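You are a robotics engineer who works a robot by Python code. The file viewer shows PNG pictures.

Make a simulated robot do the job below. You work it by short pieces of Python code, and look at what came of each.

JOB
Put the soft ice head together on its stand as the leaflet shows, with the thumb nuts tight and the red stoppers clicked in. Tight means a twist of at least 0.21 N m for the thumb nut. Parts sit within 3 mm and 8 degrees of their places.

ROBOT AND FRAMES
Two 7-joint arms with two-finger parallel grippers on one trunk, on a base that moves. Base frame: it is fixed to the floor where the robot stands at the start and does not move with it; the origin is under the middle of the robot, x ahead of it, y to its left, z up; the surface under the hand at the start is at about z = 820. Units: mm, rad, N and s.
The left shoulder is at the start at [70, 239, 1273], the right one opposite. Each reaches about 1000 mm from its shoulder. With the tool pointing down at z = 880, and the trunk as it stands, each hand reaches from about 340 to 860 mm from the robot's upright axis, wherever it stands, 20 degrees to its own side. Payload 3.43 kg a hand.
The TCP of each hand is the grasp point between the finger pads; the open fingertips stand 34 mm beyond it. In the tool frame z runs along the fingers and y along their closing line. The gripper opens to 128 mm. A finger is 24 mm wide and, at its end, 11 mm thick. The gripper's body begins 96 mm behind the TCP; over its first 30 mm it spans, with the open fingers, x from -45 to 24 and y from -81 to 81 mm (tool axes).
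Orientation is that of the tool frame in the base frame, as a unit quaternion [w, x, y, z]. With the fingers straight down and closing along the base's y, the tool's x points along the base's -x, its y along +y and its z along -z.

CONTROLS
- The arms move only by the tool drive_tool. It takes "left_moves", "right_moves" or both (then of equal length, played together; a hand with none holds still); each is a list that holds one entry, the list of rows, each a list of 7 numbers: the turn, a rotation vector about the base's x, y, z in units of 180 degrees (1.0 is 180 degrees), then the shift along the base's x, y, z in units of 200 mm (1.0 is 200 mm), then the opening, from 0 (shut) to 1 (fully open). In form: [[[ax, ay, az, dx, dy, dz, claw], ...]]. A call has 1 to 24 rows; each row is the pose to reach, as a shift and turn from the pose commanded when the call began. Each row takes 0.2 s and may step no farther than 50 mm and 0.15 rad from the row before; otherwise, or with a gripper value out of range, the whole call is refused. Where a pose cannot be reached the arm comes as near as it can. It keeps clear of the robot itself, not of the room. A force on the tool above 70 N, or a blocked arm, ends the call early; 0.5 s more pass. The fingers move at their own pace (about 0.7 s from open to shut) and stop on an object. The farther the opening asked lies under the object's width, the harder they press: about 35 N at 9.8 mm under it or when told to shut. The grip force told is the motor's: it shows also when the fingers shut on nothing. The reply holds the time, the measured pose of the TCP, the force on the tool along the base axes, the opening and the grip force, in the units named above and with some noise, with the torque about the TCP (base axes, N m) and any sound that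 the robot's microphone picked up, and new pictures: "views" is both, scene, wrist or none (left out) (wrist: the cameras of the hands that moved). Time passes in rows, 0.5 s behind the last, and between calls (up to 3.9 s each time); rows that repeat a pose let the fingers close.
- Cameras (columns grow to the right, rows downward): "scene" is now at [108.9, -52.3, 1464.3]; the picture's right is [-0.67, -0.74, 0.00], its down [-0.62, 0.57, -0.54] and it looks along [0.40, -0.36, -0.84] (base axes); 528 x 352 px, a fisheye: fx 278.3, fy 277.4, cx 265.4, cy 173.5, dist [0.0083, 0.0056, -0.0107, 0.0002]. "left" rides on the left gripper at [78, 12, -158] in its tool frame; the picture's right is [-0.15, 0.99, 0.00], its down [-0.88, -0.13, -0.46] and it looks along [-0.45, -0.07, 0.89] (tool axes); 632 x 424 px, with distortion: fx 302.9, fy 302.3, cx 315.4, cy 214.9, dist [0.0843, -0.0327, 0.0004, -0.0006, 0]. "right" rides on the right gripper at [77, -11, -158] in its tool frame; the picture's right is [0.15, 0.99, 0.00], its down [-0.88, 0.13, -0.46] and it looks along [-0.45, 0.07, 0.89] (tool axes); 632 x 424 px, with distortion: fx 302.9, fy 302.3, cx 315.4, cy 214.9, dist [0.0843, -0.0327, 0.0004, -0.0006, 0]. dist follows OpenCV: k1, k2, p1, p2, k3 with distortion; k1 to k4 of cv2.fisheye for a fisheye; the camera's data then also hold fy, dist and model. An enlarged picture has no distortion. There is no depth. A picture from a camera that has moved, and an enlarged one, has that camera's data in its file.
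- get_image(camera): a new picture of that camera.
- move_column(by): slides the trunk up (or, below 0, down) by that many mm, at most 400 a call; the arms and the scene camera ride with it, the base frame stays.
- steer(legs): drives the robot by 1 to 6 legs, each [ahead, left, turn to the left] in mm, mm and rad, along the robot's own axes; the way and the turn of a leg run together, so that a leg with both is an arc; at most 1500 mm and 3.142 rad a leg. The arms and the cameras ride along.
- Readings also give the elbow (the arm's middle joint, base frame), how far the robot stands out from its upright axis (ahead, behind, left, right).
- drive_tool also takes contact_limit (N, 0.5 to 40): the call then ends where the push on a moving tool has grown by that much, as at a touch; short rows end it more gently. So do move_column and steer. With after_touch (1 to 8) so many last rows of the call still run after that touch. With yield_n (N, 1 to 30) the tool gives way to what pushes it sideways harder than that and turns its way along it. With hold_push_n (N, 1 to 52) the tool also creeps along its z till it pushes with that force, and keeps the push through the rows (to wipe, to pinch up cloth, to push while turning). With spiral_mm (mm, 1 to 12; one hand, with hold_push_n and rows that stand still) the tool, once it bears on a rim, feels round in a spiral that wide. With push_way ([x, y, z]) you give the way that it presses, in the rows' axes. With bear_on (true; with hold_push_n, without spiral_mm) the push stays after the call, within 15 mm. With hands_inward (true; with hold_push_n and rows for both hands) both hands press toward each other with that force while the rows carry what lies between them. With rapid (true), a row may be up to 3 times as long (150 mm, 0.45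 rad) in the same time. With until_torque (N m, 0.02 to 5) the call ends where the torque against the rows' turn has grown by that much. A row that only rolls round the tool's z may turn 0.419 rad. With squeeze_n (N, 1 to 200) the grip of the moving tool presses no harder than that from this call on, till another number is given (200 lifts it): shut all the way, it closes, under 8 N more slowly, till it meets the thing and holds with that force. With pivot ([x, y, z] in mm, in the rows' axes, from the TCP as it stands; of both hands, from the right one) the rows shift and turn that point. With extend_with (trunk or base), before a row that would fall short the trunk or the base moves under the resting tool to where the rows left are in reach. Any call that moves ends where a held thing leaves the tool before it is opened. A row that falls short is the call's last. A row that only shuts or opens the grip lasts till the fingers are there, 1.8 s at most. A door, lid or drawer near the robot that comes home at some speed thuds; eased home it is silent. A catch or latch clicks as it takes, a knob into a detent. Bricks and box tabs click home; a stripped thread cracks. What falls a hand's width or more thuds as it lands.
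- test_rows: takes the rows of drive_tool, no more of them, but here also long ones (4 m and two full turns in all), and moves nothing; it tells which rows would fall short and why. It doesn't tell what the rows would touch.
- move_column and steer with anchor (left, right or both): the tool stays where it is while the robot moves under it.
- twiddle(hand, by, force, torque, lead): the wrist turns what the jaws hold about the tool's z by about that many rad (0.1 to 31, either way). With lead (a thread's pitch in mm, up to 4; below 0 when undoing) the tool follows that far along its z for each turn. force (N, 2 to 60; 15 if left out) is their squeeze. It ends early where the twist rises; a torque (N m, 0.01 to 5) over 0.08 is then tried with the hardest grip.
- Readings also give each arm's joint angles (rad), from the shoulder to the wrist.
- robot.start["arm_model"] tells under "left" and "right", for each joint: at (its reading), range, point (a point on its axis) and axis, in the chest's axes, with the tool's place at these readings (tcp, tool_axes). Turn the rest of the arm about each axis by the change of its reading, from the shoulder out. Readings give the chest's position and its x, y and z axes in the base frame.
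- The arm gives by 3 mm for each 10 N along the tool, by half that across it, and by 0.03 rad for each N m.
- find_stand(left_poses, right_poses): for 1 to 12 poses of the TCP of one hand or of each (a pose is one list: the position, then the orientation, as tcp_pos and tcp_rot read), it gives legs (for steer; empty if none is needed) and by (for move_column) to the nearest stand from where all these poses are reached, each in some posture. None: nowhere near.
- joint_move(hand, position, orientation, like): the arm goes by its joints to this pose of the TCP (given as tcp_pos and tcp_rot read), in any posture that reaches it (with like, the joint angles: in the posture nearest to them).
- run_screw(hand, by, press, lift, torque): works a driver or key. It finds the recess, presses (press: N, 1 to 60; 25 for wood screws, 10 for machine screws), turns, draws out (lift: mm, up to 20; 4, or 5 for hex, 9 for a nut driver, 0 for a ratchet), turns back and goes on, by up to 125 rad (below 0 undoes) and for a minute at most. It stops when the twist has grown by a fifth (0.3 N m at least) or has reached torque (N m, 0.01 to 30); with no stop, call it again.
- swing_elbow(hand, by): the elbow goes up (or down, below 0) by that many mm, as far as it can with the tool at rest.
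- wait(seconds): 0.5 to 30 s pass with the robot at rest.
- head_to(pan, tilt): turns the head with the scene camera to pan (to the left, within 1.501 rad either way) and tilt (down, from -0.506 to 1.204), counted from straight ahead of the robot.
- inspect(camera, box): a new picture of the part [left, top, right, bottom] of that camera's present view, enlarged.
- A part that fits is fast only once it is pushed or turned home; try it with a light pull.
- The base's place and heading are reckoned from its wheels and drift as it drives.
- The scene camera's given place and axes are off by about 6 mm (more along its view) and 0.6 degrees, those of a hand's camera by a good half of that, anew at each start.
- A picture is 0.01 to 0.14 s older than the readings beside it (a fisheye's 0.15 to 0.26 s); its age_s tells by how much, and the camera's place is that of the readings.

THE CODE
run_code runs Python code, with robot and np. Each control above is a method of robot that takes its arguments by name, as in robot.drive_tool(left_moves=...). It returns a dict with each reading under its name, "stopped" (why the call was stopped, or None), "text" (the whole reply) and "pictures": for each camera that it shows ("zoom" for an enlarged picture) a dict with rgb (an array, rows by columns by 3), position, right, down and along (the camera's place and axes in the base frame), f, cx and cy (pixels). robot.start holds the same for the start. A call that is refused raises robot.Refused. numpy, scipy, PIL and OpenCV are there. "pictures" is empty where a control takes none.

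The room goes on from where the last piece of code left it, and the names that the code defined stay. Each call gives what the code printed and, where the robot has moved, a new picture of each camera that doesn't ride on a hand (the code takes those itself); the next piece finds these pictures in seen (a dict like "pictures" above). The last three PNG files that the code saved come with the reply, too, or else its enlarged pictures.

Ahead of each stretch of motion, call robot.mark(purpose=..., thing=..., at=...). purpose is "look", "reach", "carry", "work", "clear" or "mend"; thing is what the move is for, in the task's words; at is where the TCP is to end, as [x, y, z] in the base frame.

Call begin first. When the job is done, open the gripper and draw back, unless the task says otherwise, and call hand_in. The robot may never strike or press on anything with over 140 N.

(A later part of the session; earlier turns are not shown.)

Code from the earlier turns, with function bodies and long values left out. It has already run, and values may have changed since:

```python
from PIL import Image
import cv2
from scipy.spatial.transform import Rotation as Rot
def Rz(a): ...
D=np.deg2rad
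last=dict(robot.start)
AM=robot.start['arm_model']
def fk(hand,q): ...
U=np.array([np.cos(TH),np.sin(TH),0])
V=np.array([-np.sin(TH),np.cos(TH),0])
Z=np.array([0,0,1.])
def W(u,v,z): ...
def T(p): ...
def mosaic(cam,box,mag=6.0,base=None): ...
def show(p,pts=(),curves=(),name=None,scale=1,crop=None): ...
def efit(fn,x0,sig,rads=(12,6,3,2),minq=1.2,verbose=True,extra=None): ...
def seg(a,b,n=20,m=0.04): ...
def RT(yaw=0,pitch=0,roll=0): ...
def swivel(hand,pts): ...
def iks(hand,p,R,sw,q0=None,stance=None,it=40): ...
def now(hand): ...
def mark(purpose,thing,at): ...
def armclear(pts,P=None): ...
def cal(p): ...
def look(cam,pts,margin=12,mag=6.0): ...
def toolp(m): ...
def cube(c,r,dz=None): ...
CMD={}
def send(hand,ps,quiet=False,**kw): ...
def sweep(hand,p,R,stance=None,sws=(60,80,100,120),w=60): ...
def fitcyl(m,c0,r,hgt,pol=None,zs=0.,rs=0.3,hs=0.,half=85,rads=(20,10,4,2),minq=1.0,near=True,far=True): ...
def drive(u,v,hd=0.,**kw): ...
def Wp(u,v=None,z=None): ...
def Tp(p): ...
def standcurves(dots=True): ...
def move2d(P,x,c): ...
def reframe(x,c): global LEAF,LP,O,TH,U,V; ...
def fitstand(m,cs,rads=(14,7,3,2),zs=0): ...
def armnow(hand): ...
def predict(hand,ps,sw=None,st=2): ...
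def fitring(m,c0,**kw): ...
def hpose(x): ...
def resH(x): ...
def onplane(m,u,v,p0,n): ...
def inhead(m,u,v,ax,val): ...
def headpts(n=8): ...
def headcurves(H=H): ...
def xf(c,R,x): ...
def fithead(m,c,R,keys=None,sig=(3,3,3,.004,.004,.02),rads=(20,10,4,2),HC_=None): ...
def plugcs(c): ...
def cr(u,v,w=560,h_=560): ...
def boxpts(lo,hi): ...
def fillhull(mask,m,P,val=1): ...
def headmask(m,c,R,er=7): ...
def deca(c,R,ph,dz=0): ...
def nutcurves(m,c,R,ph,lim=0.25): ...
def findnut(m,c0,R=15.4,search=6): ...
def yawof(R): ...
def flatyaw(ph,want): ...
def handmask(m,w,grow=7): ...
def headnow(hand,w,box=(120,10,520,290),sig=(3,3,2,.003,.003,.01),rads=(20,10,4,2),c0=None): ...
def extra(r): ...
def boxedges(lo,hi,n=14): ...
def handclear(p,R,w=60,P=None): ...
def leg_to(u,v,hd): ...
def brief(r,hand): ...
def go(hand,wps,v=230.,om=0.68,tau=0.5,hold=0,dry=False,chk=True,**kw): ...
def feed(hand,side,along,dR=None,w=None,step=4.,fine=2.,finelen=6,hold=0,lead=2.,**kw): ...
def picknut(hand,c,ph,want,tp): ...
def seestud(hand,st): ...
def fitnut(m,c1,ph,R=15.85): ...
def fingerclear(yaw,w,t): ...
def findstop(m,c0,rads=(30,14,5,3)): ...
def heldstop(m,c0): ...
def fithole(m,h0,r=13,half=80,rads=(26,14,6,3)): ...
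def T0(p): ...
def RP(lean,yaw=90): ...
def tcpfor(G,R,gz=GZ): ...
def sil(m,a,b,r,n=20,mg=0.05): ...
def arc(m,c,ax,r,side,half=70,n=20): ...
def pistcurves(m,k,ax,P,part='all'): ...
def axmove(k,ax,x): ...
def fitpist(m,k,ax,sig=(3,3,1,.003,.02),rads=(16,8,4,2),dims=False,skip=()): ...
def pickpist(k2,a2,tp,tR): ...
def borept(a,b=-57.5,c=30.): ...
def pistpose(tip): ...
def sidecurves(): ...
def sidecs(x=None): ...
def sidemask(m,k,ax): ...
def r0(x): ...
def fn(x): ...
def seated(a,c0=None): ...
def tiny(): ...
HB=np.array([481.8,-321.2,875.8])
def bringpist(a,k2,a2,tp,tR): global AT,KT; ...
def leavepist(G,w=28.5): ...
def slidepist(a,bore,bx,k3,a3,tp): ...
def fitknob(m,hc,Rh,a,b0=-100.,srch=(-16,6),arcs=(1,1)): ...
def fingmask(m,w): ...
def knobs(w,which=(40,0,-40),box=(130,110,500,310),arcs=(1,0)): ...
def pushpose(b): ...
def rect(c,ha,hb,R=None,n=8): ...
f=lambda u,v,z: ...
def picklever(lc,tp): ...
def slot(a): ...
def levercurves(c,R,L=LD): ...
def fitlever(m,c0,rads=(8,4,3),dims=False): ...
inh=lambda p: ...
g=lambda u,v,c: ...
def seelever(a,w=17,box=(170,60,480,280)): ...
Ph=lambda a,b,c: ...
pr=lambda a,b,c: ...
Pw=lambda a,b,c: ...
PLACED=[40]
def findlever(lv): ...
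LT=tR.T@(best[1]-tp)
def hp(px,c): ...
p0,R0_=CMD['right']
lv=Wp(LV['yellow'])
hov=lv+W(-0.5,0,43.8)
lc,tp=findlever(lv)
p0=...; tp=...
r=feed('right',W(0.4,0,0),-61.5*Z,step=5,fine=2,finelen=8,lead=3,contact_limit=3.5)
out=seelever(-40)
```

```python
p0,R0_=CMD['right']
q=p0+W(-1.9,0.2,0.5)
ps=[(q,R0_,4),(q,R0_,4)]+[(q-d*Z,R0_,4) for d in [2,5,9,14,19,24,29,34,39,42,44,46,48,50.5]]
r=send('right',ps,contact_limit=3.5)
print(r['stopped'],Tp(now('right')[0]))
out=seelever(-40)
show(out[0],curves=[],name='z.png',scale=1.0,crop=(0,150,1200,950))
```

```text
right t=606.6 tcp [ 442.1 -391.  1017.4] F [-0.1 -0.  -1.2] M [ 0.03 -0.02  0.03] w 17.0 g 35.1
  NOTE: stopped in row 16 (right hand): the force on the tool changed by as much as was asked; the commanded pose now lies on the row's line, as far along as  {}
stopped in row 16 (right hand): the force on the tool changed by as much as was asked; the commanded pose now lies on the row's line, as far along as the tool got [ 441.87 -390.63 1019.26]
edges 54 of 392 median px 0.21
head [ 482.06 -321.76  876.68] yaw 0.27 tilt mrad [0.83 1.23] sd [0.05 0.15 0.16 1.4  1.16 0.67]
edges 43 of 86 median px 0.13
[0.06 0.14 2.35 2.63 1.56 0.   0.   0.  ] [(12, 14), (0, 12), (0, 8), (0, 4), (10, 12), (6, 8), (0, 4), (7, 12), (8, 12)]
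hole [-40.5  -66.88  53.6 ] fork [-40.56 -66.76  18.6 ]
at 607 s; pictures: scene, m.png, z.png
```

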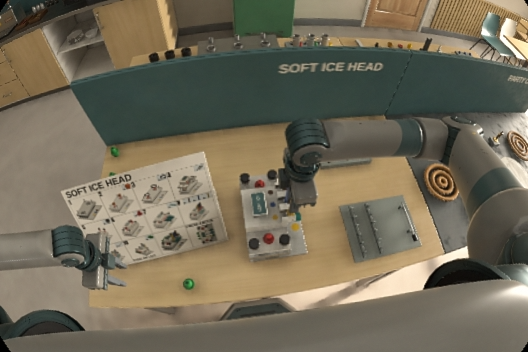

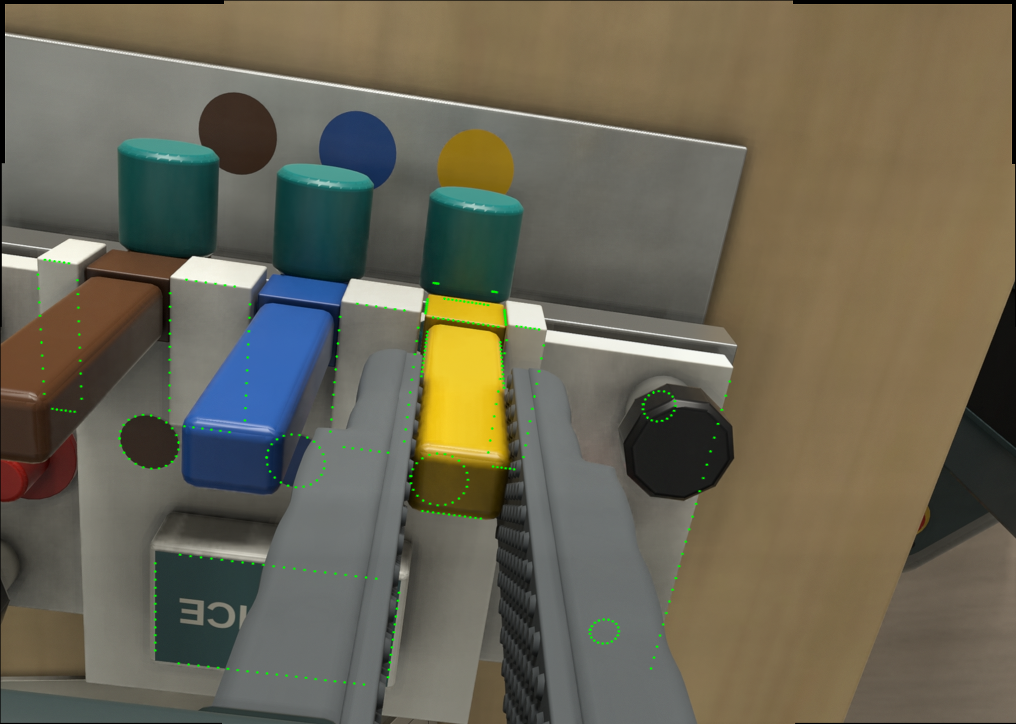

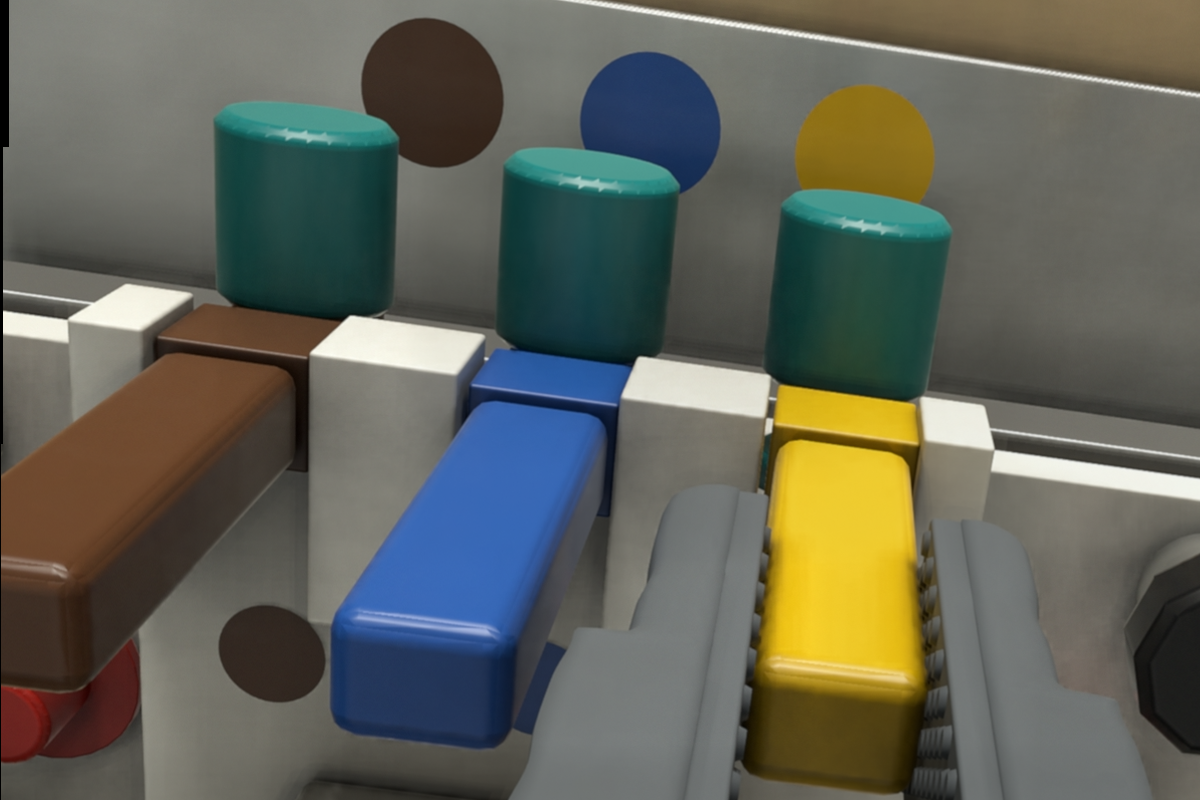

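```python
PLACED.append(-40)
m=look('scene',cube(Wp(385,-802,841),90,1),margin=4)
print(m['rgb'].shape, Tp(m['position']))
show(m,pts=[Wp(457.4,-803,841),Wp(334,-802,841),Wp(314,-802,841)],name='m.png')
```

```text
(528, 528, 3) [ 149.47 -271.32 1637.48]
at 607 s; pictures: m.png
```

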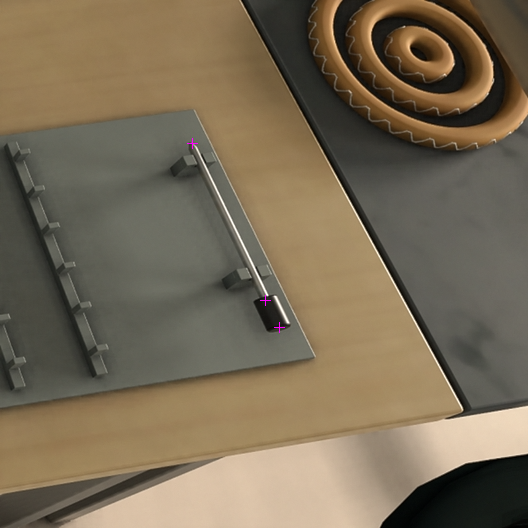

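```python
print({k:v for k,v in last.items() if k not in('pictures','text')})
ims=[]
for P_ in (Wp(299,-82,842),Wp(704.5,202.5,842),Wp(817,210,842)):
    m=look('scene',cube(P_,32,1),margin=2); im=show(m,pts=[P_-22*Z,P_+23*Z],scale=2.5); ims.append(cv2.resize(im,(450,450)))
Image.fromarray(np.hstack(ims)).save('m.png')
print(AM['left']['range'],AM['right']['range'])
```

```text
{'stopped': "stopped in row 16 (right hand): the force on the tool changed by as much as was asked; the commanded pose now lies on the row's line, as far along as the tool got", 'time_s': 606.6, 'left_tcp_pos': [338.8, -18.4, 938.6], 'left_tcp_rot': [0.001, 0.822, 0.569, 0.001], 'left_ft_force': [0.2, -0.3, -0.6], 'left_ft_torque': [0.03, 0.0, 0.03], 'left_gripper_width': 39.5, 'left_grasp_force': 0.0, 'left_joint angles': [0.923, 1.253, -1.857, 2.306, 0.735, -1.105, -0.276], 'left_elbow': [334.4, 273.3, 1349.4], 'right_tcp_pos': [280.6, -520.7, 1017.4], 'right_tcp_rot': [0.0, -0.571, 0.821, -0.001], 'right_ft_force': [-0.1, 0.0, -1.2], 'right_ft_torque': [0.02, -0.03, 0.03], 'right_gripper_width': 17.0, 'right_grasp_force': 35.1, 'right_joint angles': [1.012, 0.627, -1.52, 2.189, 1.037, -1.602, -0.031], 'right_elbow': [120.5, -823.0, 1261.9], 'trunk travel left (down, up)': [-935.0, 5.0], 'robot x, y, heading': [-72.4, -251.6, -0.365], 'stands out': [488.0, 299.0, 713.0, 532.0], 'chest position': [-66.9, -252.4, 1454.1], 'chest axes': [[0.9357, -0.3528, -0.0031], [0.3528, 0.9357, -0.0009], [0.0032, -0.0003, 1.0]], 'head pan, tilt': [-0.15, 0.998], 'arm_model': {'left': {'at': [1.84342, 0.12723, -1.49365, 1.51687, 1.83486, -1.6921, 1.41721], 'range': [[-1.15192, 2.96706], [-0.40143, 2.56563], [-2.56563, 2.56563], [0.03491, 2.51327], [-2.86234, 2.86234], [-2.00713, 2.00713], [-3.00197, 3.00197]],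 'point': [[65.8, 166.0, 0.2], [65.8, 242.2, 0.1], [188.5, 258.6, 34.8], [478.0, 264.5, 119.3], [525.3, 164.8, 141.4], [560.1, -59.6, 170.1], [560.4, -59.8, 115.1]], 'axis': [[0.0, -1.0, 0.0022], [-0.2725, 0.0021, 0.9622], [-0.9544, -0.1275, -0.27], [0.2811, -0.0786, -0.9565], [-0.152, 0.9804, -0.1252], [-0.9881, -0.1538, -0.0049], [-0.0054, 0.0034, 1.0]], 'slides': [False, False, False, False, False, False, False], 'tcp': [561.3, -60.4, -65.9], 'tool_axes': [[-1.0, -0.0008, -0.0054], [-0.0008, 1.0, -0.0034], [0.0054, -0.0034, -1.0]]}, 'right': {'at': [0.60161, 1.55073, -0.05498, 2.22634, -1.23185, 2.00521, -2.40297], 'range': [[-1.15192, 2.96706], [-0.40143, 2.56563], [-2.56563, 2.56563], [0.03491, 2.51327], [-2.86234, 2.86234], [-2.00713, 2.00713], [-3.00197, 3.00197]], 'point': [[65.8, -160.5, 0.9], [65.8, -236.7, 1.1], [67.3, -365.2, -0.8], [98.5, -664.9, 12.0], [187.9, -624.9, 67.6], [340.9, -485.0, 164.4], [341.3, -485.2, 109.4]], 'axis': [[0.0, -1.0, 0.0022], [-0.8226, -0.0012, -0.5686], [0.0114, -0.9998, -0.0144], [-0.5224, -0.0183, 0.8525], [0.6689, 0.6113, 0.423], [-0.6725, 0.7401, -0.0062], [0.0059, -0.003, -1.0]], 'slides': [False, False, False, False, False, False, False], 'tcp': [342.3, -485.7, -71.6], 'tool_axes': [[-1.0, 0.0011, -0.0059], [0.0011, 1.0, -0.003], [0.0059, -0.003, -1.0]]}}, "left joints allow a turn about the tool's z of": [2.967, -3.491], "right joints allow a turn about the tool's z of": [3.316, -3.491], 'stopped in row 7 (right hand)': "the force on the tool changed by as much as was asked; the commanded pose now lies on the row's line, as far along as the tool got", 'left_mean force': [0.04, -0.21, 0.1], 'right_mean force': [-0.44, 0.11, 0.46], 'stopped in row 10 (right hand)': "the force on the tool changed by as much as was asked; the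 commanded pose now lies on the row's line, as far along as the tool got", 'stopped in row 10 (left hand)': "the force on the tool changed by as much as was asked; the commanded pose now lies on the row's line, as far along as the tool got", 'stopped in row 15 (right hand)': "the force on the tool changed by as much as was asked; the commanded pose now lies on the row's line, as far along as the tool got", 'stopped in row 12 (right hand)': "the force on the tool changed by as much as was asked; the commanded pose now lies on the row's line, as far along as the tool got", 'the right tool went since the first touch': [-0.1, 0.0, -0.1], 'stopped in row 2 (right hand)': 'it sank and bears again, or is held from two sides; the commanded pose is now the measured one', 'fingers rolled': 20.001, 'strokes': 9, 'stopped in row 17 (left hand)': "the force on the tool changed by as much as was asked; the commanded pose now lies on the row's line, as far along as the tool got", 'stopped in row 13 (right hand)': "the force on the tool changed by as much as was asked; the commanded pose now lies on the row's line, as far along as the tool got", 'stopped in row 9 (left hand)': "the force on the tool changed by as much as was asked; the commanded pose now lies on the row's line, as far along as the tool got", 'heard': 'snap', 'stopped in row 13 (left hand)': "the force on the tool changed by as much as was asked; the commanded pose now lies on the row's line, as far along as the tool got", 'stopped in row 16 (right hand)': "the force on the tool changed by as much as was asked; the commanded pose now lies on the row's line, as far along as the tool got", 'stopped in row 3 (right hand)': "the force on the tool changed by as much as was asked; the commanded pose now lies on the row's line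, as far along as the tool got", 'stopped in row 14 (right hand)': "the force on the tool changed by as much as was asked; the commanded pose now lies on the row's line, as far along as the tool got", 'stopped in row 5 (right hand)': "the force on the tool changed by as much as was asked; the commanded pose now lies on the row's line, as far along as the tool got"}
[[-1.15192, 2.96706], [-0.40143, 2.56563], [-2.56563, 2.56563], [0.03491, 2.51327], [-2.86234, 2.86234], [-2.00713, 2.00713], [-3.00197, 3.00197]] [[-1.15192, 2.96706], [-0.40143, 2.56563], [-2.56563, 2.56563], [0.03491, 2.51327], [-2.86234, 2.86234], [-2.00713, 2.00713], [-3.00197, 3.00197]]
at 607 s; pictures: m.png
```

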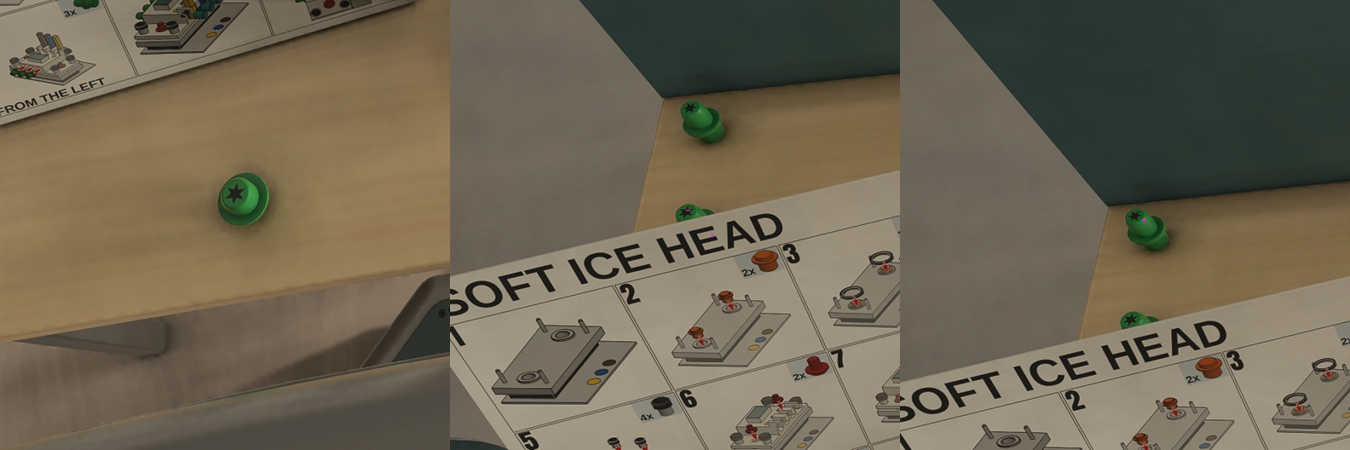

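```python
p=robot.get_image(camera='scene')['pictures']['scene']; p['cam']='scene'
m=cal(mosaic('scene',[40,230,400,352],4.0))
print(m['rgb'].shape)
gr=[]
for u in range(100,501,100): gr.append(seg(Wp(u,-500,0),Wp(u,500,0),100))
for v in range(-500,501,100): gr.append(seg(Wp(100,v,0),Wp(500,v,0),40))
im=show(m,curves=gr,pts=[Wp(300,0,0),Wp(300,200,0)])
Image.fromarray(np.clip(im.astype(float)*1.5,0,255).astype(np.uint8)).save('m.png')
print(robot.start['stands out'] if 'stands out' in robot.start else robot.start.keys())
```

```text
(771, 1571, 3)
[614.0, 299.0, 323.0, 745.0]
at 607 s; pictures: m.png
```

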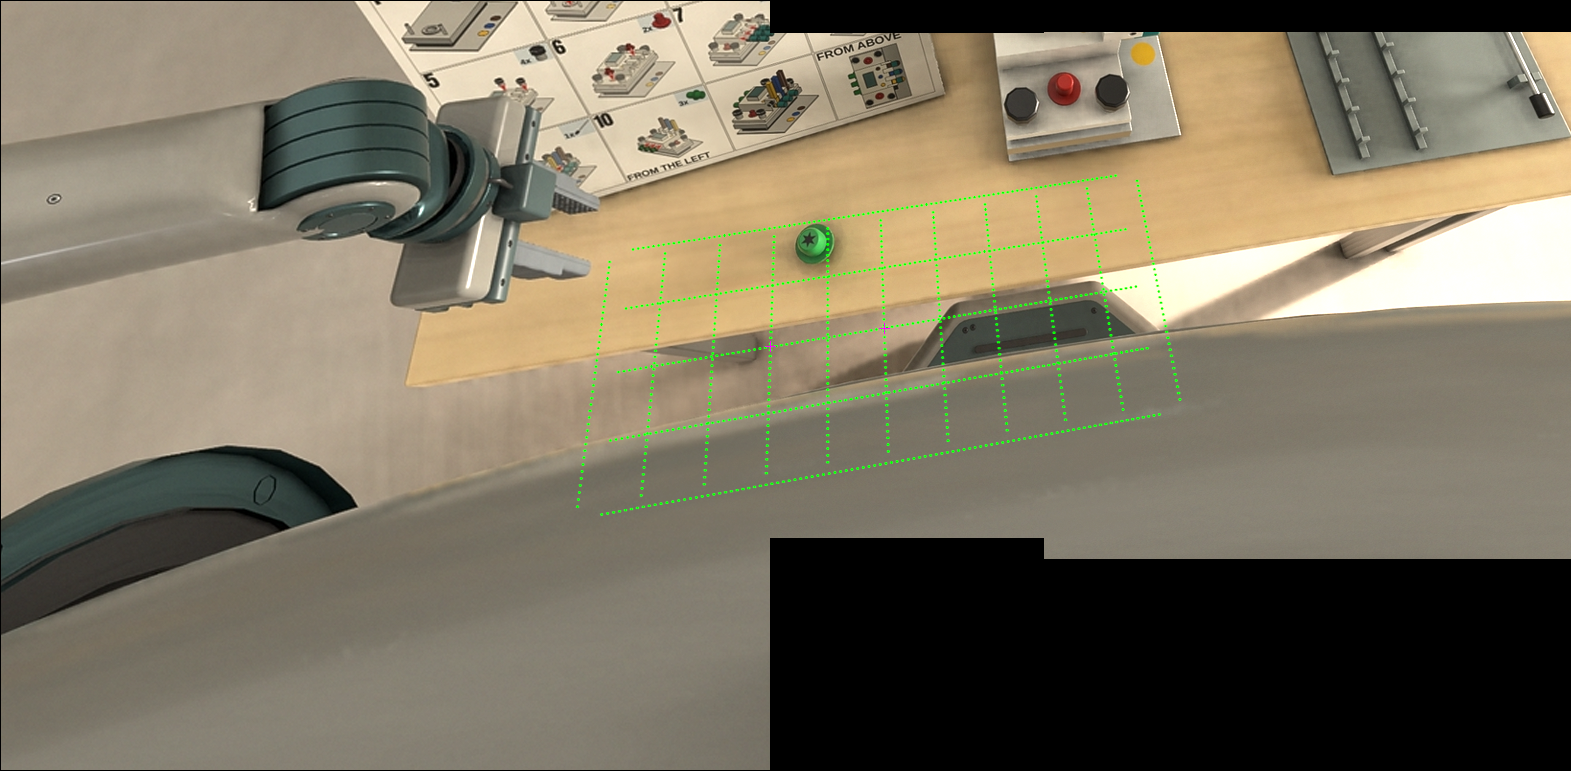

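```python
def Ru(a): return Rot.from_rotvec(U*D(a)).as_matrix()
def Rv(a): return Rot.from_rotvec(V*D(a)).as_matrix()
Rpick=RT(0,35); Rins=Ru(30)@Rpick
print(T(Rins[:,2]),T(Rins[:,0]))
GP=29.3
hole0=Wp(HB)+Rz(0.005)@W(-59.7,-67.8,58)
for st in [(60,-40,0,180),(20,-20,0,180),(0,0,-0.3,180)]:
    print('STANCE',st)
    for s in (-148,-14.5):
        print(' pin',s); sweep('right',tcpfor(hole0+U*s,Rins,GP),Rins,st,sws=(50,80,110))
print('pick from here'); sweep('right',tcpfor(Wp(319.5,-802,841),Rpick,GP),Rpick,None,sws=(50,80,110))
q=np.array(last['right_joint angles']); print(np.rad2deg(swivel('right',fk('right',q)[2])), np.rad2deg(swivel('left',fk('left',np.array(last['left_joint angles']))[2])))
tiny()
```

```text
[ 0.57  0.41 -0.71] [-0.82  0.29 -0.5 ]
STANCE (60, -40, 0, 180)
 pin -148
  sw 50 q [-0.93  0.19  0.59  2.26  1.27 -1.07 -0.36] err 0.00 margin 0.22 j1 elbow [-186. -378. 1178.] clear 519 454
  sw 80 q [-1.13  0.56  0.34  2.26  1.25 -0.58 -0.15] err 0.00 margin 0.02 j1 elbow [-178. -516. 1269.] clear 519 454
  sw 110 q [-1.26  0.96  0.11  2.26  0.44 -0.16  0.82] err 0.00 margin -0.10 j1 elbow [ -89. -633. 1345.] clear 519 453
  hand {'fing': 243, 'body': 355, 'cam': 419, 'wrist': 387}
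 pin -14.5
  sw 50 q [-0.7   0.54  0.31  2.2   1.08 -0.91  0.09] err 0.00 margin 0.31 j4 elbow [ -78. -507. 1152.] clear 519 368
  sw 80 q [-0.79  0.94  0.05  2.2   0.87 -0.48  0.53] err 0.00 margin 0.31 j4 elbow [ -25. -626. 1251.] clear 519 368
  sw 110 q [-0.59  1.34 -0.48  2.2  -0.27 -0.29  1.89] err 0.00 margin 0.31 j4 elbow [  93. -693. 1341.] clear 519 368
  hand {'fing': 167, 'body': 271, 'cam': 329, 'wrist': 305}
STANCE (20, -20, 0, 180)
 pin -148
  sw 50 q [-0.87  0.31  0.55  2.22  1.26 -1.02 -0.25] err 0.00 margin 0.28 j1 elbow [-198. -409. 1169.] clear 548 454
  sw 80 q [-1.07  0.69  0.32  2.22  1.23 -0.54 -0.02] err 0.00 margin 0.09 j1 elbow [-177. -540. 1266.] clear 548 454
  sw 110 q [-1.2   1.09  0.09  2.22  0.21 -0.14  1.18] err 0.00 margin -0.05 j1 elbow [ -78. -642. 1350.] clear 548 453
  hand {'fing': 243, 'body': 355, 'cam': 419, 'wrist': 387}
 pin -14.5
  sw 50 q [-0.6   0.61  0.28  2.12  1.11 -0.91  0.12] err 0.00 margin 0.39 j4 elbow [ -78. -513. 1147.] clear 548 368
  sw 80 q [-0.68  1.01 -0.01  2.12  0.97 -0.48  0.51] err 0.00 margin 0.39 j4 elbow [ -27. -622. 1252.] clear 548 368
  sw 110 q [-0.29  1.39 -0.71  2.12 -0.21 -0.24  1.92] err 0.00 margin 0.39 j4 elbow [  86. -677. 1350.] clear 548 368
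  hand {'fing': 167, 'body': 271, 'cam': 329, 'wrist': 305}
STANCE (0, 0, -0.3, 180)
 pin -148
  sw 50 q [-0.51  0.65  0.12  2.15  1.17 -1.01 -0.03] err 0.00 margin 0.37 j4 elbow [-210. -460. 1138.] clear 623 454
  sw 80 q [-0.47  1.05 -0.24  2.15  1.12 -0.55  0.26] err 0.00 margin 0.37 j4 elbow [-180. -581. 1241.] clear 623 453
  sw 110 q [ 0.35  1.36 -1.36  2.15  0.21 -0.19  1.38] err 0.00 margin 0.37 j4 elbow [ -78. -658. 1338.] clear 623 453
  hand {'fing': 243, 'body': 355, 'cam': 419, 'wrist': 387}
 pin -14.5
  sw 50 q [-0.08  0.73 -0.24  1.96  1.1  -0.96  0.18] err 0.00 margin 0.56 j4 elbow [ -78. -519. 1124.] clear 599 368
  sw 80 q [ 0.24  1.06 -0.85  1.96  1.08 -0.54  0.5 ] err 0.00 margin 0.56 j4 elbow [ -37. -617. 1231.] clear 619 368
  sw 110 q [ 1.07  1.13 -1.96  1.96  0.29 -0.19  1.56] err 0.00 margin 0.56 j4 elbow [  58. -660. 1339.] clear 615 368
  hand {'fing': 167, 'body': 271, 'cam': 329, 'wrist': 305}
pick from here
  sw 50 q [-0.72  0.45  0.47  1.91  0.85 -0.79 -0.35] err 0.00 margin 0.43 j1 elbow [-140. -701. 1149.] clear 623 633
  sw 80 q [-0.87  0.81  0.19  1.91  0.6  -0.47  0.25] err 0.00 margin 0.28 j1 elbow [-114. -814. 1240.] clear 623 633
  sw 110 q [-0.87  1.18 -0.18  1.91 -0.25 -0.38  1.42] err 0.00 margin 0.28 j1 elbow [ -20. -895. 1321.] clear 623 633
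  hand {'fing': 555, 'body': 571, 'cam': 626, 'wrist': 604}
84.22032160026416 107.71297473540176
at 607 s; pictures: none.png
```

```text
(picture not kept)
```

```python
GN=24
def Rnoz(lean=45,pitch=10): return Rv(-lean)@RT(-90,pitch)
print(T(Rnoz()[:,2]),T(Rnoz()[:,0]))
for st in [(60,-40,0,0),(60,-40,0,80),(20,0,-0.2,0)]:
    print('STANCE',st)
    for nm,P_,yw in (('noz2',Wp(817,210,853),-50),('noz1',Wp(704,202,853),-55),('noz0',Wp(299,-82,853),-75)):
        R=RT(yw,80); print(' ',nm); sweep('left',tcpfor(P_,R,GN),R,st,sws=(40,70,100),w=40)
    for a in (40,-40):
        R=Rnoz(); print('  ins',a); sweep('left',tcpfor(Wp(HB)+W(a,59.7+38,29.8),R,GN),R,st,sws=(70,100,130),w=22)
tiny()
```

```text
[ 0.7  -0.17 -0.7 ] [ 0.12  0.98 -0.12]
STANCE (60, -40, 0, 0)
  noz2
  sw 40 q [ 0.46  0.56 -0.38  1.17  2.06 -0.79 -1.51] err 0.00 margin 0.81 j5 elbow [322. 416. 951.] clear 151 132
  sw 70 q [ 0.66  0.76 -0.96  1.17  2.77 -0.57 -1.89] err 0.00 margin 0.09 j5 elbow [ 347.  474. 1020.] clear 193 162
  sw 100 q [ 1.01  0.82 -1.67  1.17  3.68 -0.6  -2.47] err 0.00 margin -0.81 j5 elbow [ 396.  491. 1098.] clear 196 168
  hand {'fing': 276, 'body': 220, 'cam': 268, 'wrist': 226}
  noz1
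  sw 40 q [ 0.17  0.61 -0.21  1.5   1.97 -0.84 -1.41] err 0.00 margin 0.90 j5 elbow [224. 439. 925.] clear 214 144
  sw 70 q [ 0.37  0.89 -0.77  1.5   2.64 -0.54 -1.83] err 0.00 margin 0.23 j5 elbow [ 259.  517. 1010.] clear 256 162
  sw 100 q [ 0.88  1.01 -1.61  1.5   3.66 -0.54 -2.6 ] err 0.00 margin -0.79 j5 elbow [ 327.  544. 1105.] clear 256 166
  hand {'fing': 185, 'body': 140, 'cam': 201, 'wrist': 162}
  noz0
  sw 40 q [-0.42  0.57 -0.65  2.28  1.3  -0.52 -1.18] err 0.00 margin 0.23 j4 elbow [  4. 412. 918.] clear 335 99
  sw 70 q [ 0.02  0.81 -1.25  2.28  0.08 -0.11  0.18] err 0.00 margin 0.23 j4 elbow [148. 489. 952.] clear 288 99
  sw 100 q [ 0.62  0.79 -2.01  2.28 -1.29 -0.51  1.69] err 0.00 margin 0.23 j4 elbow [308. 482. 998.] clear 212 91
  hand {'fing': 74, 'body': 67, 'cam': 98, 'wrist': 91}
  ins 40
  sw 70 q [ 0.85 -0.09 -1.57  2.02  0.08 -1.93  0.03] err 0.00 margin 0.08 j6 elbow [451. 130. 992.] clear -46 -36
  sw 100 q [ 1.24 -0.14 -1.88  2.02  0.43 -1.81  0.52] err 0.00 margin 0.20 j6 elbow [ 525.  106. 1125.] clear -32 -22
  sw 130 q [ 1.6  -0.31 -2.15  2.02  0.68 -1.55  0.93] err 0.00 margin 0.09 j2 elbow [ 531.   42. 1265.] clear 106 88
  hand {'fing': 7, 'body': 53, 'cam': 77, 'wrist': 81}
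  ins -40
  sw 70 q [ 0.8  -0.16 -1.69  2.12  0.02 -2.11  0.13] err 0.00 margin -0.10 j6 elbow [430.  97. 978.] clear -29 -19
  sw 100 q [ 1.2  -0.26 -1.95  2.12  0.45 -1.99  0.68] err 0.00 margin 0.02 j6 elbow [ 505.   59. 1113.] clear -24 -14
  sw 130 q [ 1.58 -0.45 -2.15  2.12  0.74 -1.71  1.1 ] err 0.00 margin -0.05 j2 elbow [ 505.  -11. 1256.] clear 105 108
  hand {'fing': 20, 'body': 122, 'cam': 145, 'wrist': 149}
STANCE (60, -40, 0, 80)
  noz2
  sw 40 q [ 0.5   0.48 -0.43  0.87  2.24 -0.87 -1.82] err 0.00 margin 0.63 j5 elbow [ 343.  384. 1024.] clear 131 108
  sw 70 q [ 0.65  0.63 -1.    0.87  2.9  -0.74 -2.11] err 0.00 margin -0.04 j5 elbow [ 365.  427. 1070.] clear 165 133
  sw 100 q [ 0.88  0.67 -1.63  0.87  3.63 -0.77 -2.46] err 0.00 margin -0.76 j5 elbow [ 404.  441. 1122.] clear 167 139
  hand {'fing': 276, 'body': 220, 'cam': 268, 'wrist': 226}
  noz1
  sw 40 q [ 0.2   0.55 -0.27  1.26  2.1  -0.88 -1.69] err 0.00 margin 0.76 j5 elbow [236. 415. 993.] clear 210 133
  sw 70 q [ 0.38  0.78 -0.83  1.26  2.77 -0.66 -2.06] err 0.00 margin 0.09 j5 elbow [ 271.  483. 1059.] clear 252 153
  sw 100 q [ 0.75  0.88 -1.56  1.26  3.61 -0.68 -2.62] err 0.00 margin -0.75 j5 elbow [ 335.  508. 1132.] clear 250 159
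  hand {'fing': 185, 'body': 140, 'cam': 201, 'wrist': 162}
  noz0
  sw 40 q [-0.41  0.53 -0.66  2.03  1.65 -0.51 -1.62] err 0.00 margin 0.48 j4 elbow [  4. 396. 989.] clear 366 99
  sw 70 q [-0.01  0.75 -1.26  2.03  3.05 -0.09 -2.84] err 0.00 margin -0.19 j5 elbow [ 139.  469. 1015.] clear 312 99
  sw 100 q [ 0.53  0.74 -1.97  2.03  4.63 -0.49 -4.24] err 0.00 margin -1.76 j5 elbow [ 290.  464. 1051.] clear 228 97
  hand {'fing': 74, 'body': 67, 'cam': 98, 'wrist': 91}
  ins 40
  sw 70 q [ 0.76 -0.04 -1.65  1.89 -0.03 -1.76  0.07] err 0.00 margin 0.24 j6 elbow [ 425.  148. 1040.] clear -3 6
  sw 100 q [ 1.13 -0.13 -1.99  1.89  0.29 -1.7   0.54] err 0.00 margin 0.27 j2 elbow [ 505.  112. 1158.] clear 4 14
  sw 130 q [ 1.45 -0.34 -2.28  1.89  0.55 -1.51  0.96] err 0.00 margin 0.07 j2 elbow [ 522.   34. 1282.] clear 124 100
  hand {'fing': 7, 'body': 53, 'cam': 77, 'wrist': 81}
  ins -40
  sw 70 q [ 0.72 -0.1  -1.78  1.99 -0.08 -1.93  0.17] err 0.00 margin 0.08 j6 elbow [ 405.  125. 1027.] clear 11 21
  sw 100 q [ 1.08 -0.24 -2.08  1.99  0.3  -1.88  0.67] err 0.00 margin 0.13 j6 elbow [ 486.   71. 1145.] clear 8 18
  sw 130 q [ 1.42 -0.46 -2.32  1.99  0.6  -1.66  1.11] err 0.00 margin -0.06 j2 elbow [ 496.  -14. 1271.] clear 122 123
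  hand {'fing': 20, 'body': 122, 'cam': 145, 'wrist': 149}
STANCE (20, 0, -0.2, 0)
  noz2
  sw 40 q [ 0.32  0.65 -0.22  1.23  2.08 -0.71 -1.49] err 0.00 margin 0.78 j5 elbow [323. 441. 951.] clear 170 147
  sw 70 q [ 0.49  0.88 -0.8   1.23  2.87 -0.5  -1.95] err 0.00 margin -0.01 j5 elbow [ 355.  498. 1025.] clear 206 174
  sw 100 q [ 0.91  0.98 -1.58  1.23  3.83 -0.57 -2.6 ] err 0.00 margin -0.97 j5 elbow [ 409.  510. 1106.] clear 205 177
  hand {'fing': 276, 'body': 220, 'cam': 268, 'wrist': 226}
  noz1
  sw 40 q [ 0.02  0.65 -0.03  1.55  1.98 -0.76 -1.4 ] err 0.00 margin 0.88 j5 elbow [228. 465. 928.] clear 230 152
  sw 70 q [ 0.15  0.96 -0.54  1.55  2.73 -0.47 -1.9 ] err 0.00 margin 0.13 j5 elbow [ 270.  541. 1017.] clear 264 166
  sw 100 q [ 0.7   1.14 -1.44  1.55  3.83 -0.53 -2.76] err 0.00 margin -0.97 j5 elbow [ 346.  562. 1113.] clear 259 168
  hand {'fing': 185, 'body': 140, 'cam': 201, 'wrist': 162}
  noz0
  sw 40 q [-0.41  0.57 -0.65  2.28  1.07 -0.35 -0.94] err 0.00 margin 0.23 j4 elbow [ 57. 453. 917.] clear 317 99
  sw 70 q [ 0.02  0.81 -1.25  2.28 -0.84 -0.24  1.12] err 0.00 margin 0.23 j4 elbow [213. 500. 952.] clear 260 99
  sw 100 q [ 0.63  0.79 -2.01  2.28 -1.25 -0.7   1.69] err 0.00 margin 0.23 j4 elbow [368. 461. 999.] clear 173 79
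  hand {'fing': 74, 'body': 67, 'cam': 98, 'wrist': 91}
  ins 40
  sw 70 q [ 0.89  0.02 -1.47  1.97  0.1  -1.93  0.08] err 0.00 margin 0.08 j6 elbow [ 461.  129. 1002.] clear -49 -39
  sw 100 q [ 1.27 -0.01 -1.83  1.97  0.46 -1.79  0.56] err 0.00 margin 0.21 j6 elbow [ 528.  103. 1136.] clear -23 -13
  sw 130 q [ 1.62 -0.17 -2.16  1.97  0.72 -1.52  0.95] err 0.00 margin 0.23 j2 elbow [ 526.   39. 1273.] clear 115 93
  hand {'fing': 7, 'body': 53, 'cam': 77, 'wrist': 81}
  ins -40
  sw 70 q [ 0.84 -0.07 -1.58  2.06  0.06 -2.1   0.18] err 0.00 margin -0.09 j6 elbow [437.  97. 988.] clear -31 -21
  sw 100 q [ 1.24 -0.13 -1.89  2.06  0.49 -1.97  0.7 ] err 0.00 margin 0.04 j6 elbow [ 506.   57. 1123.] clear -18 -8
  sw 130 q [ 1.6  -0.3  -2.15  2.06  0.78 -1.67  1.11] err 0.00 margin 0.10 j2 elbow [ 499.  -11. 1264.] clear 114 117
  hand {'fing': 20, 'body': 122, 'cam': 145, 'wrist': 149}
at 607 s; pictures: none.png
```

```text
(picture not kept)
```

```python
import itertools,time
t0=time.time()
def ev(hand,p,R,st,sw,q0):
    q,e,m,pts=iks(hand,p,R,D(sw),q0,st); a=armclear(pts)
    return (round(float(m.min()),2),int(m.argmin()+1),int(min(a.values())),round(e,3)),q
qp=[0.9,0.8,-1.6,1.2,0.5,0.6,0.6]; qi=[1.1,0.1,-1.9,1.9,0.3,-1.7,0.5]
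for st2 in [(20,-261,0),(60,-200,0),(60,-150,0),(20,-150,0),(0,-100,0),(-20,-50,-0.3),(60,-150,0.2),(0,-150,0.2)]:
    print('STANCE',st2)
    for col in (-100,0):
        st=(*st2,col); R=RT(-42,79)
        print('  pick2 col',col,[ev('left',tcpfor(Wp(817,210,853),R,GN),R,st,sw,qp)[0] for sw in (70,100)], ev('left',tcpfor(Wp(817,210,853),R,GN),R,st,100,qp)[1])
    for col in (0,180):
        st=(*st2,col)
        for lean in (30,45):
            R=Rnoz(lean); print('  ins col',col,'lean',lean,[ev('left',tcpfor(Wp(HB)+W(a,59.7+38,29.8),R,GN),R,st,sw,qi)[0] for a in (40,-40) for sw in (85,110)])
print(time.time()-t0); tiny()
```

```text
STANCE (20, -261, 0)
  pick2 col -100 [(0.81, 4, 49, np.float64(0.0)), (0.81, 4, 54, np.float64(0.0))] [ 1.16  0.96 -1.69  0.85  0.31  0.86  1.08]
  pick2 col 0 [(0.2, 4, -19, np.float64(0.001)), (0.2, 4, -18, np.float64(0.001))] [ 0.97  0.66 -1.59  0.24  0.29  1.18  1.06]
  ins col 0 lean 30 [(0.18, 4, 8, np.float64(0.0)), (0.18, 4, 73, np.float64(0.001)), (-0.01, 4, 1, np.float64(0.001)), (-0.01, 4, 47, np.float64(0.001))]
  ins col 0 lean 45 [(0.11, 4, 7, np.float64(0.0)), (0.11, 4, 30, np.float64(0.0)), (-0.05, 4, 2, np.float64(0.0)), (-0.05, 4, 2, np.float64(0.0))]
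  ins col 180 lean 30 [(0.5, 4, 105, np.float64(0.0)), (0.44, 3, 112, np.float64(0.0)), (0.34, 4, 111, np.float64(0.0)), (0.34, 4, 115, np.float64(0.0))]
  ins col 180 lean 45 [(0.49, 4, 114, np.float64(0.0)), (0.38, 3, 106, np.float64(0.0)), (0.37, 4, 121, np.float64(0.001)), (0.28, 3, 92, np.float64(0.0))]
STANCE (60, -200, 0)
  pick2 col -100 [(1.21, 4, 103, np.float64(0.0)), (0.86, 3, 108, np.float64(0.001))] [ 1.16  1.08 -1.7   1.24  0.43  0.61  0.91]
  pick2 col 0 [(0.94, 4, 77, np.float64(0.0)), (0.94, 4, 84, np.float64(0.0))] [ 0.94  0.93 -1.58  0.97  0.42  0.76  0.83]
  ins col 0 lean 30 [(0.18, 4, -49, np.float64(0.0)), (0.18, 4, 47, np.float64(0.0)), (0.02, 4, -52, np.float64(0.001)), (0.02, 4, 26, np.float64(0.001))]
  ins col 0 lean 45 [(0.11, 6, -50, np.float64(0.0)), (0.13, 4, 4, np.float64(0.0)), (-0.13, 6, -48, np.float64(0.001)), (-0.03, 6, -24, np.float64(0.0))]
  ins col 180 lean 30 [(0.5, 4, 51, np.float64(0.0)), (0.41, 3, 90, np.float64(0.0)), (0.37, 4, 52, np.float64(0.0)), (0.32, 3, 87, np.float64(0.0))]
  ins col 180 lean 45 [(0.48, 6, 56, np.float64(0.0)), (0.33, 3, 74, np.float64(0.0)), (0.3, 6, 61, np.float64(0.0)), (0.22, 3, 59, np.float64(0.0))]
STANCE (60, -150, 0)
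  pick2 col -100 [(1.15, 4, 127, np.float64(0.001)), (0.84, 3, 131, np.float64(0.0))] [ 1.18  1.07 -1.73  1.36  0.56  0.49  0.77]
  pick2 col 0 [(1.08, 4, 105, np.float64(0.0)), (0.96, 3, 112, np.float64(0.0))] [ 0.96  0.93 -1.61  1.11  0.53  0.63  0.71]
  ins col 0 lean 30 [(0.23, 6, -58, np.float64(0.0)), (0.28, 4, 44, np.float64(0.0)), (0.04, 6, -55, np.float64(0.0)), (0.13, 4, 30, np.float64(0.001))]
  ins col 0 lean 45 [(0.09, 6, -58, np.float64(0.0)), (0.22, 6, 7, np.float64(0.0)), (-0.13, 6, -50, np.float64(0.0)), (-0.0, 6, -12, np.float64(0.001))]
  ins col 180 lean 30 [(0.55, 6, 41, np.float64(0.0)), (0.42, 3, 88, np.float64(0.0)), (0.39, 6, 41, np.float64(0.0)), (0.34, 3, 91, np.float64(0.0))]
  ins col 180 lean 45 [(0.45, 6, 44, np.float64(0.0)), (0.33, 3, 76, np.float64(0.0)), (0.27, 6, 51, np.float64(0.0)), (0.23, 3, 65, np.float64(0.0))]
STANCE (20, -150, 0)
  pick2 col -100 [(1.17, 4, 117, np.float64(0.0)), (0.83, 3, 120, np.float64(0.0))] [ 1.2   0.97 -1.74  1.2   0.49  0.55  0.88]
  pick2 col 0 [(0.89, 4, 90, np.float64(0.0)), (0.89, 4, 96, np.float64(0.0))] [ 1.    0.83 -1.64  0.92  0.47  0.7   0.82]
  ins col 0 lean 30 [(0.32, 6, -23, np.float64(0.0)), (0.37, 4, 58, np.float64(0.0)), (0.14, 6, -23, np.float64(0.0)), (0.2, 4, 43, np.float64(0.0))]
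  ins col 0 lean 45 [(0.2, 6, -24, np.float64(0.0)), (0.3, 4, 21, np.float64(0.0)), (-0.02, 6, -20, np.float64(0.0)), (0.11, 6, 8, np.float64(0.0))]
  ins col 180 lean 30 [(0.62, 6, 70, np.float64(0.0)), (0.45, 3, 103, np.float64(0.0)), (0.47, 6, 72, np.float64(0.0)), (0.38, 3, 109, np.float64(0.0))]
  ins col 180 lean 45 [(0.54, 6, 75, np.float64(0.0)), (0.38, 3, 96, np.float64(0.0)), (0.36, 6, 81, np.float64(0.0)), (0.28, 3, 87, np.float64(0.0))]
STANCE (0, -100, 0)
  pick2 col -100 [(1.19, 4, 132, np.float64(0.0)), (0.81, 3, 134, np.float64(0.0))] [ 1.22  0.9  -1.75  1.22  0.58  0.47  0.8 ]
  pick2 col 0 [(0.91, 4, 107, np.float64(0.0)), (0.9, 3, 112, np.float64(0.0))] [ 1.03  0.76 -1.67  0.95  0.55  0.62  0.76]
  ins col 0 lean 30 [(0.35, 6, -10, np.float64(0.0)), (0.46, 2, 61, np.float64(0.0)), (0.19, 6, -8, np.float64(0.0)), (0.35, 4, 53, np.float64(0.0))]
  ins col 0 lean 45 [(0.24, 6, -11, np.float64(0.0)), (0.39, 6, 31, np.float64(0.0)), (0.04, 6, -5, np.float64(0.0)), (0.19, 6, 27, np.float64(0.0))]
  ins col 180 lean 30 [(0.52, 2, 81, np.float64(0.0)), (0.42, 2, 110, np.float64(0.0)), (0.5, 2, 83, np.float64(0.0)), (0.37, 2, 122, np.float64(0.0))]
  ins col 180 lean 45 [(0.5, 2, 86, np.float64(0.0)), (0.38, 2, 109, np.float64(0.0)), (0.39, 6, 92, np.float64(0.0)), (0.32, 2, 105, np.float64(0.0))]
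STANCE (-20, -50, -0.3)
  pick2 col -100 [(1.07, 4, 152, np.float64(0.0)), (0.96, 3, 151, np.float64(0.0))] [ 1.03  1.26 -1.61  1.45  0.93  0.42  0.45]
  pick2 col 0 [(1.17, 4, 133, np.float64(0.0)), (1.12, 3, 136, np.float64(0.0))] [ 0.78  1.1  -1.45  1.21  0.84  0.55  0.47]
  ins col 0 lean 30 [(0.29, 6, -47, np.float64(0.0)), (0.46, 4, 60, np.float64(0.0)), (0.12, 6, -41, np.float64(0.0)), (0.32, 4, 55, np.float64(0.0))]
  ins col 0 lean 45 [(0.15, 6, -47, np.float64(0.0)), (0.31, 6, 31, np.float64(0.0)), (-0.05, 6, -35, np.float64(0.0)), (0.12, 6, 20, np.float64(0.0))]
  ins col 180 lean 30 [(0.59, 6, 52, np.float64(0.0)), (0.49, 3, 98, np.float64(0.0)), (0.44, 6, 50, np.float64(0.001)), (0.44, 3, 117, np.float64(0.0))]
  ins col 180 lean 45 [(0.47, 6, 47, np.float64(0.0)), (0.43, 3, 95, np.float64(0.0)), (0.29, 6, 55, np.float64(0.0)), (0.33, 6, 94, np.float64(0.0))]
STANCE (60, -150, 0.2)
  pick2 col -100 [(1.13, 2, 116, np.float64(0.0)), (0.8, 3, 122, np.float64(0.0))] [ 1.24  0.76 -1.76  1.19  0.4   0.52  0.94]
  pick2 col 0 [(0.86, 4, 90, np.float64(0.0)), (0.86, 3, 97, np.float64(0.0))] [ 1.07  0.63 -1.71  0.9   0.4   0.69  0.86]
  ins col 0 lean 30 [(0.31, 6, -17, np.float64(0.0)), (0.36, 2, 49, np.float64(0.0)), (0.14, 6, -16, np.float64(0.0)), (0.24, 4, 37, np.float64(0.0))]
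  ins col 0 lean 45 [(0.21, 6, -17, np.float64(0.0)), (0.31, 2, 16, np.float64(0.0)), (0.0, 6, -13, np.float64(0.0)), (0.13, 6, 8, np.float64(0.001))]
  ins col 180 lean 30 [(0.46, 2, 76, np.float64(0.0)), (0.34, 2, 104, np.float64(0.0)), (0.45, 2, 80, np.float64(0.0)), (0.29, 2, 106, np.float64(0.0))]
  ins col 180 lean 45 [(0.46, 2, 84, np.float64(0.0)), (0.31, 2, 94, np.float64(0.0)), (0.38, 6, 91, np.float64(0.0)), (0.23, 3, 88, np.float64(0.0))]
STANCE (0, -150, 0.2)
  pick2 col -100 [(0.83, 4, 91, np.float64(0.0)), (0.81, 3, 95, np.float64(0.001))] [ 1.25  0.6  -1.76  0.87  0.3   0.66  1.08]
  pick2 col 0 [(0.31, 4, 35, np.float64(0.0)), (0.31, 4, 37, np.float64(0.001))] [ 1.08  0.36 -1.71  0.34  0.29  0.94  1.04]
  ins col 0 lean 30 [(0.43, 6, 34, np.float64(0.0)), (0.39, 2, 79, np.float64(0.0)), (0.27, 6, 33, np.float64(0.0)), (0.34, 2, 72, np.float64(0.0))]
  ins col 0 lean 45 [(0.36, 6, 33, np.float64(0.0)), (0.36, 2, 57, np.float64(0.0)), (0.16, 6, 34, np.float64(0.0)), (0.29, 2, 52, np.float64(0.0))]
  ins col 180 lean 30 [(0.45, 2, 120, np.float64(0.0)), (0.35, 2, 120, np.float64(0.0)), (0.46, 2, 129, np.float64(0.0)), (0.33, 2, 143, np.float64(0.0))]
  ins col 180 lean 45 [(0.46, 2, 132, np.float64(0.0)), (0.33, 2, 134, np.float64(0.0)), (0.46, 2, 137, np.float64(0.0)), (0.3, 2, 130, np.float64(0.0))]
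0.8818895816802979
at 607 s; pictures: none.png
```

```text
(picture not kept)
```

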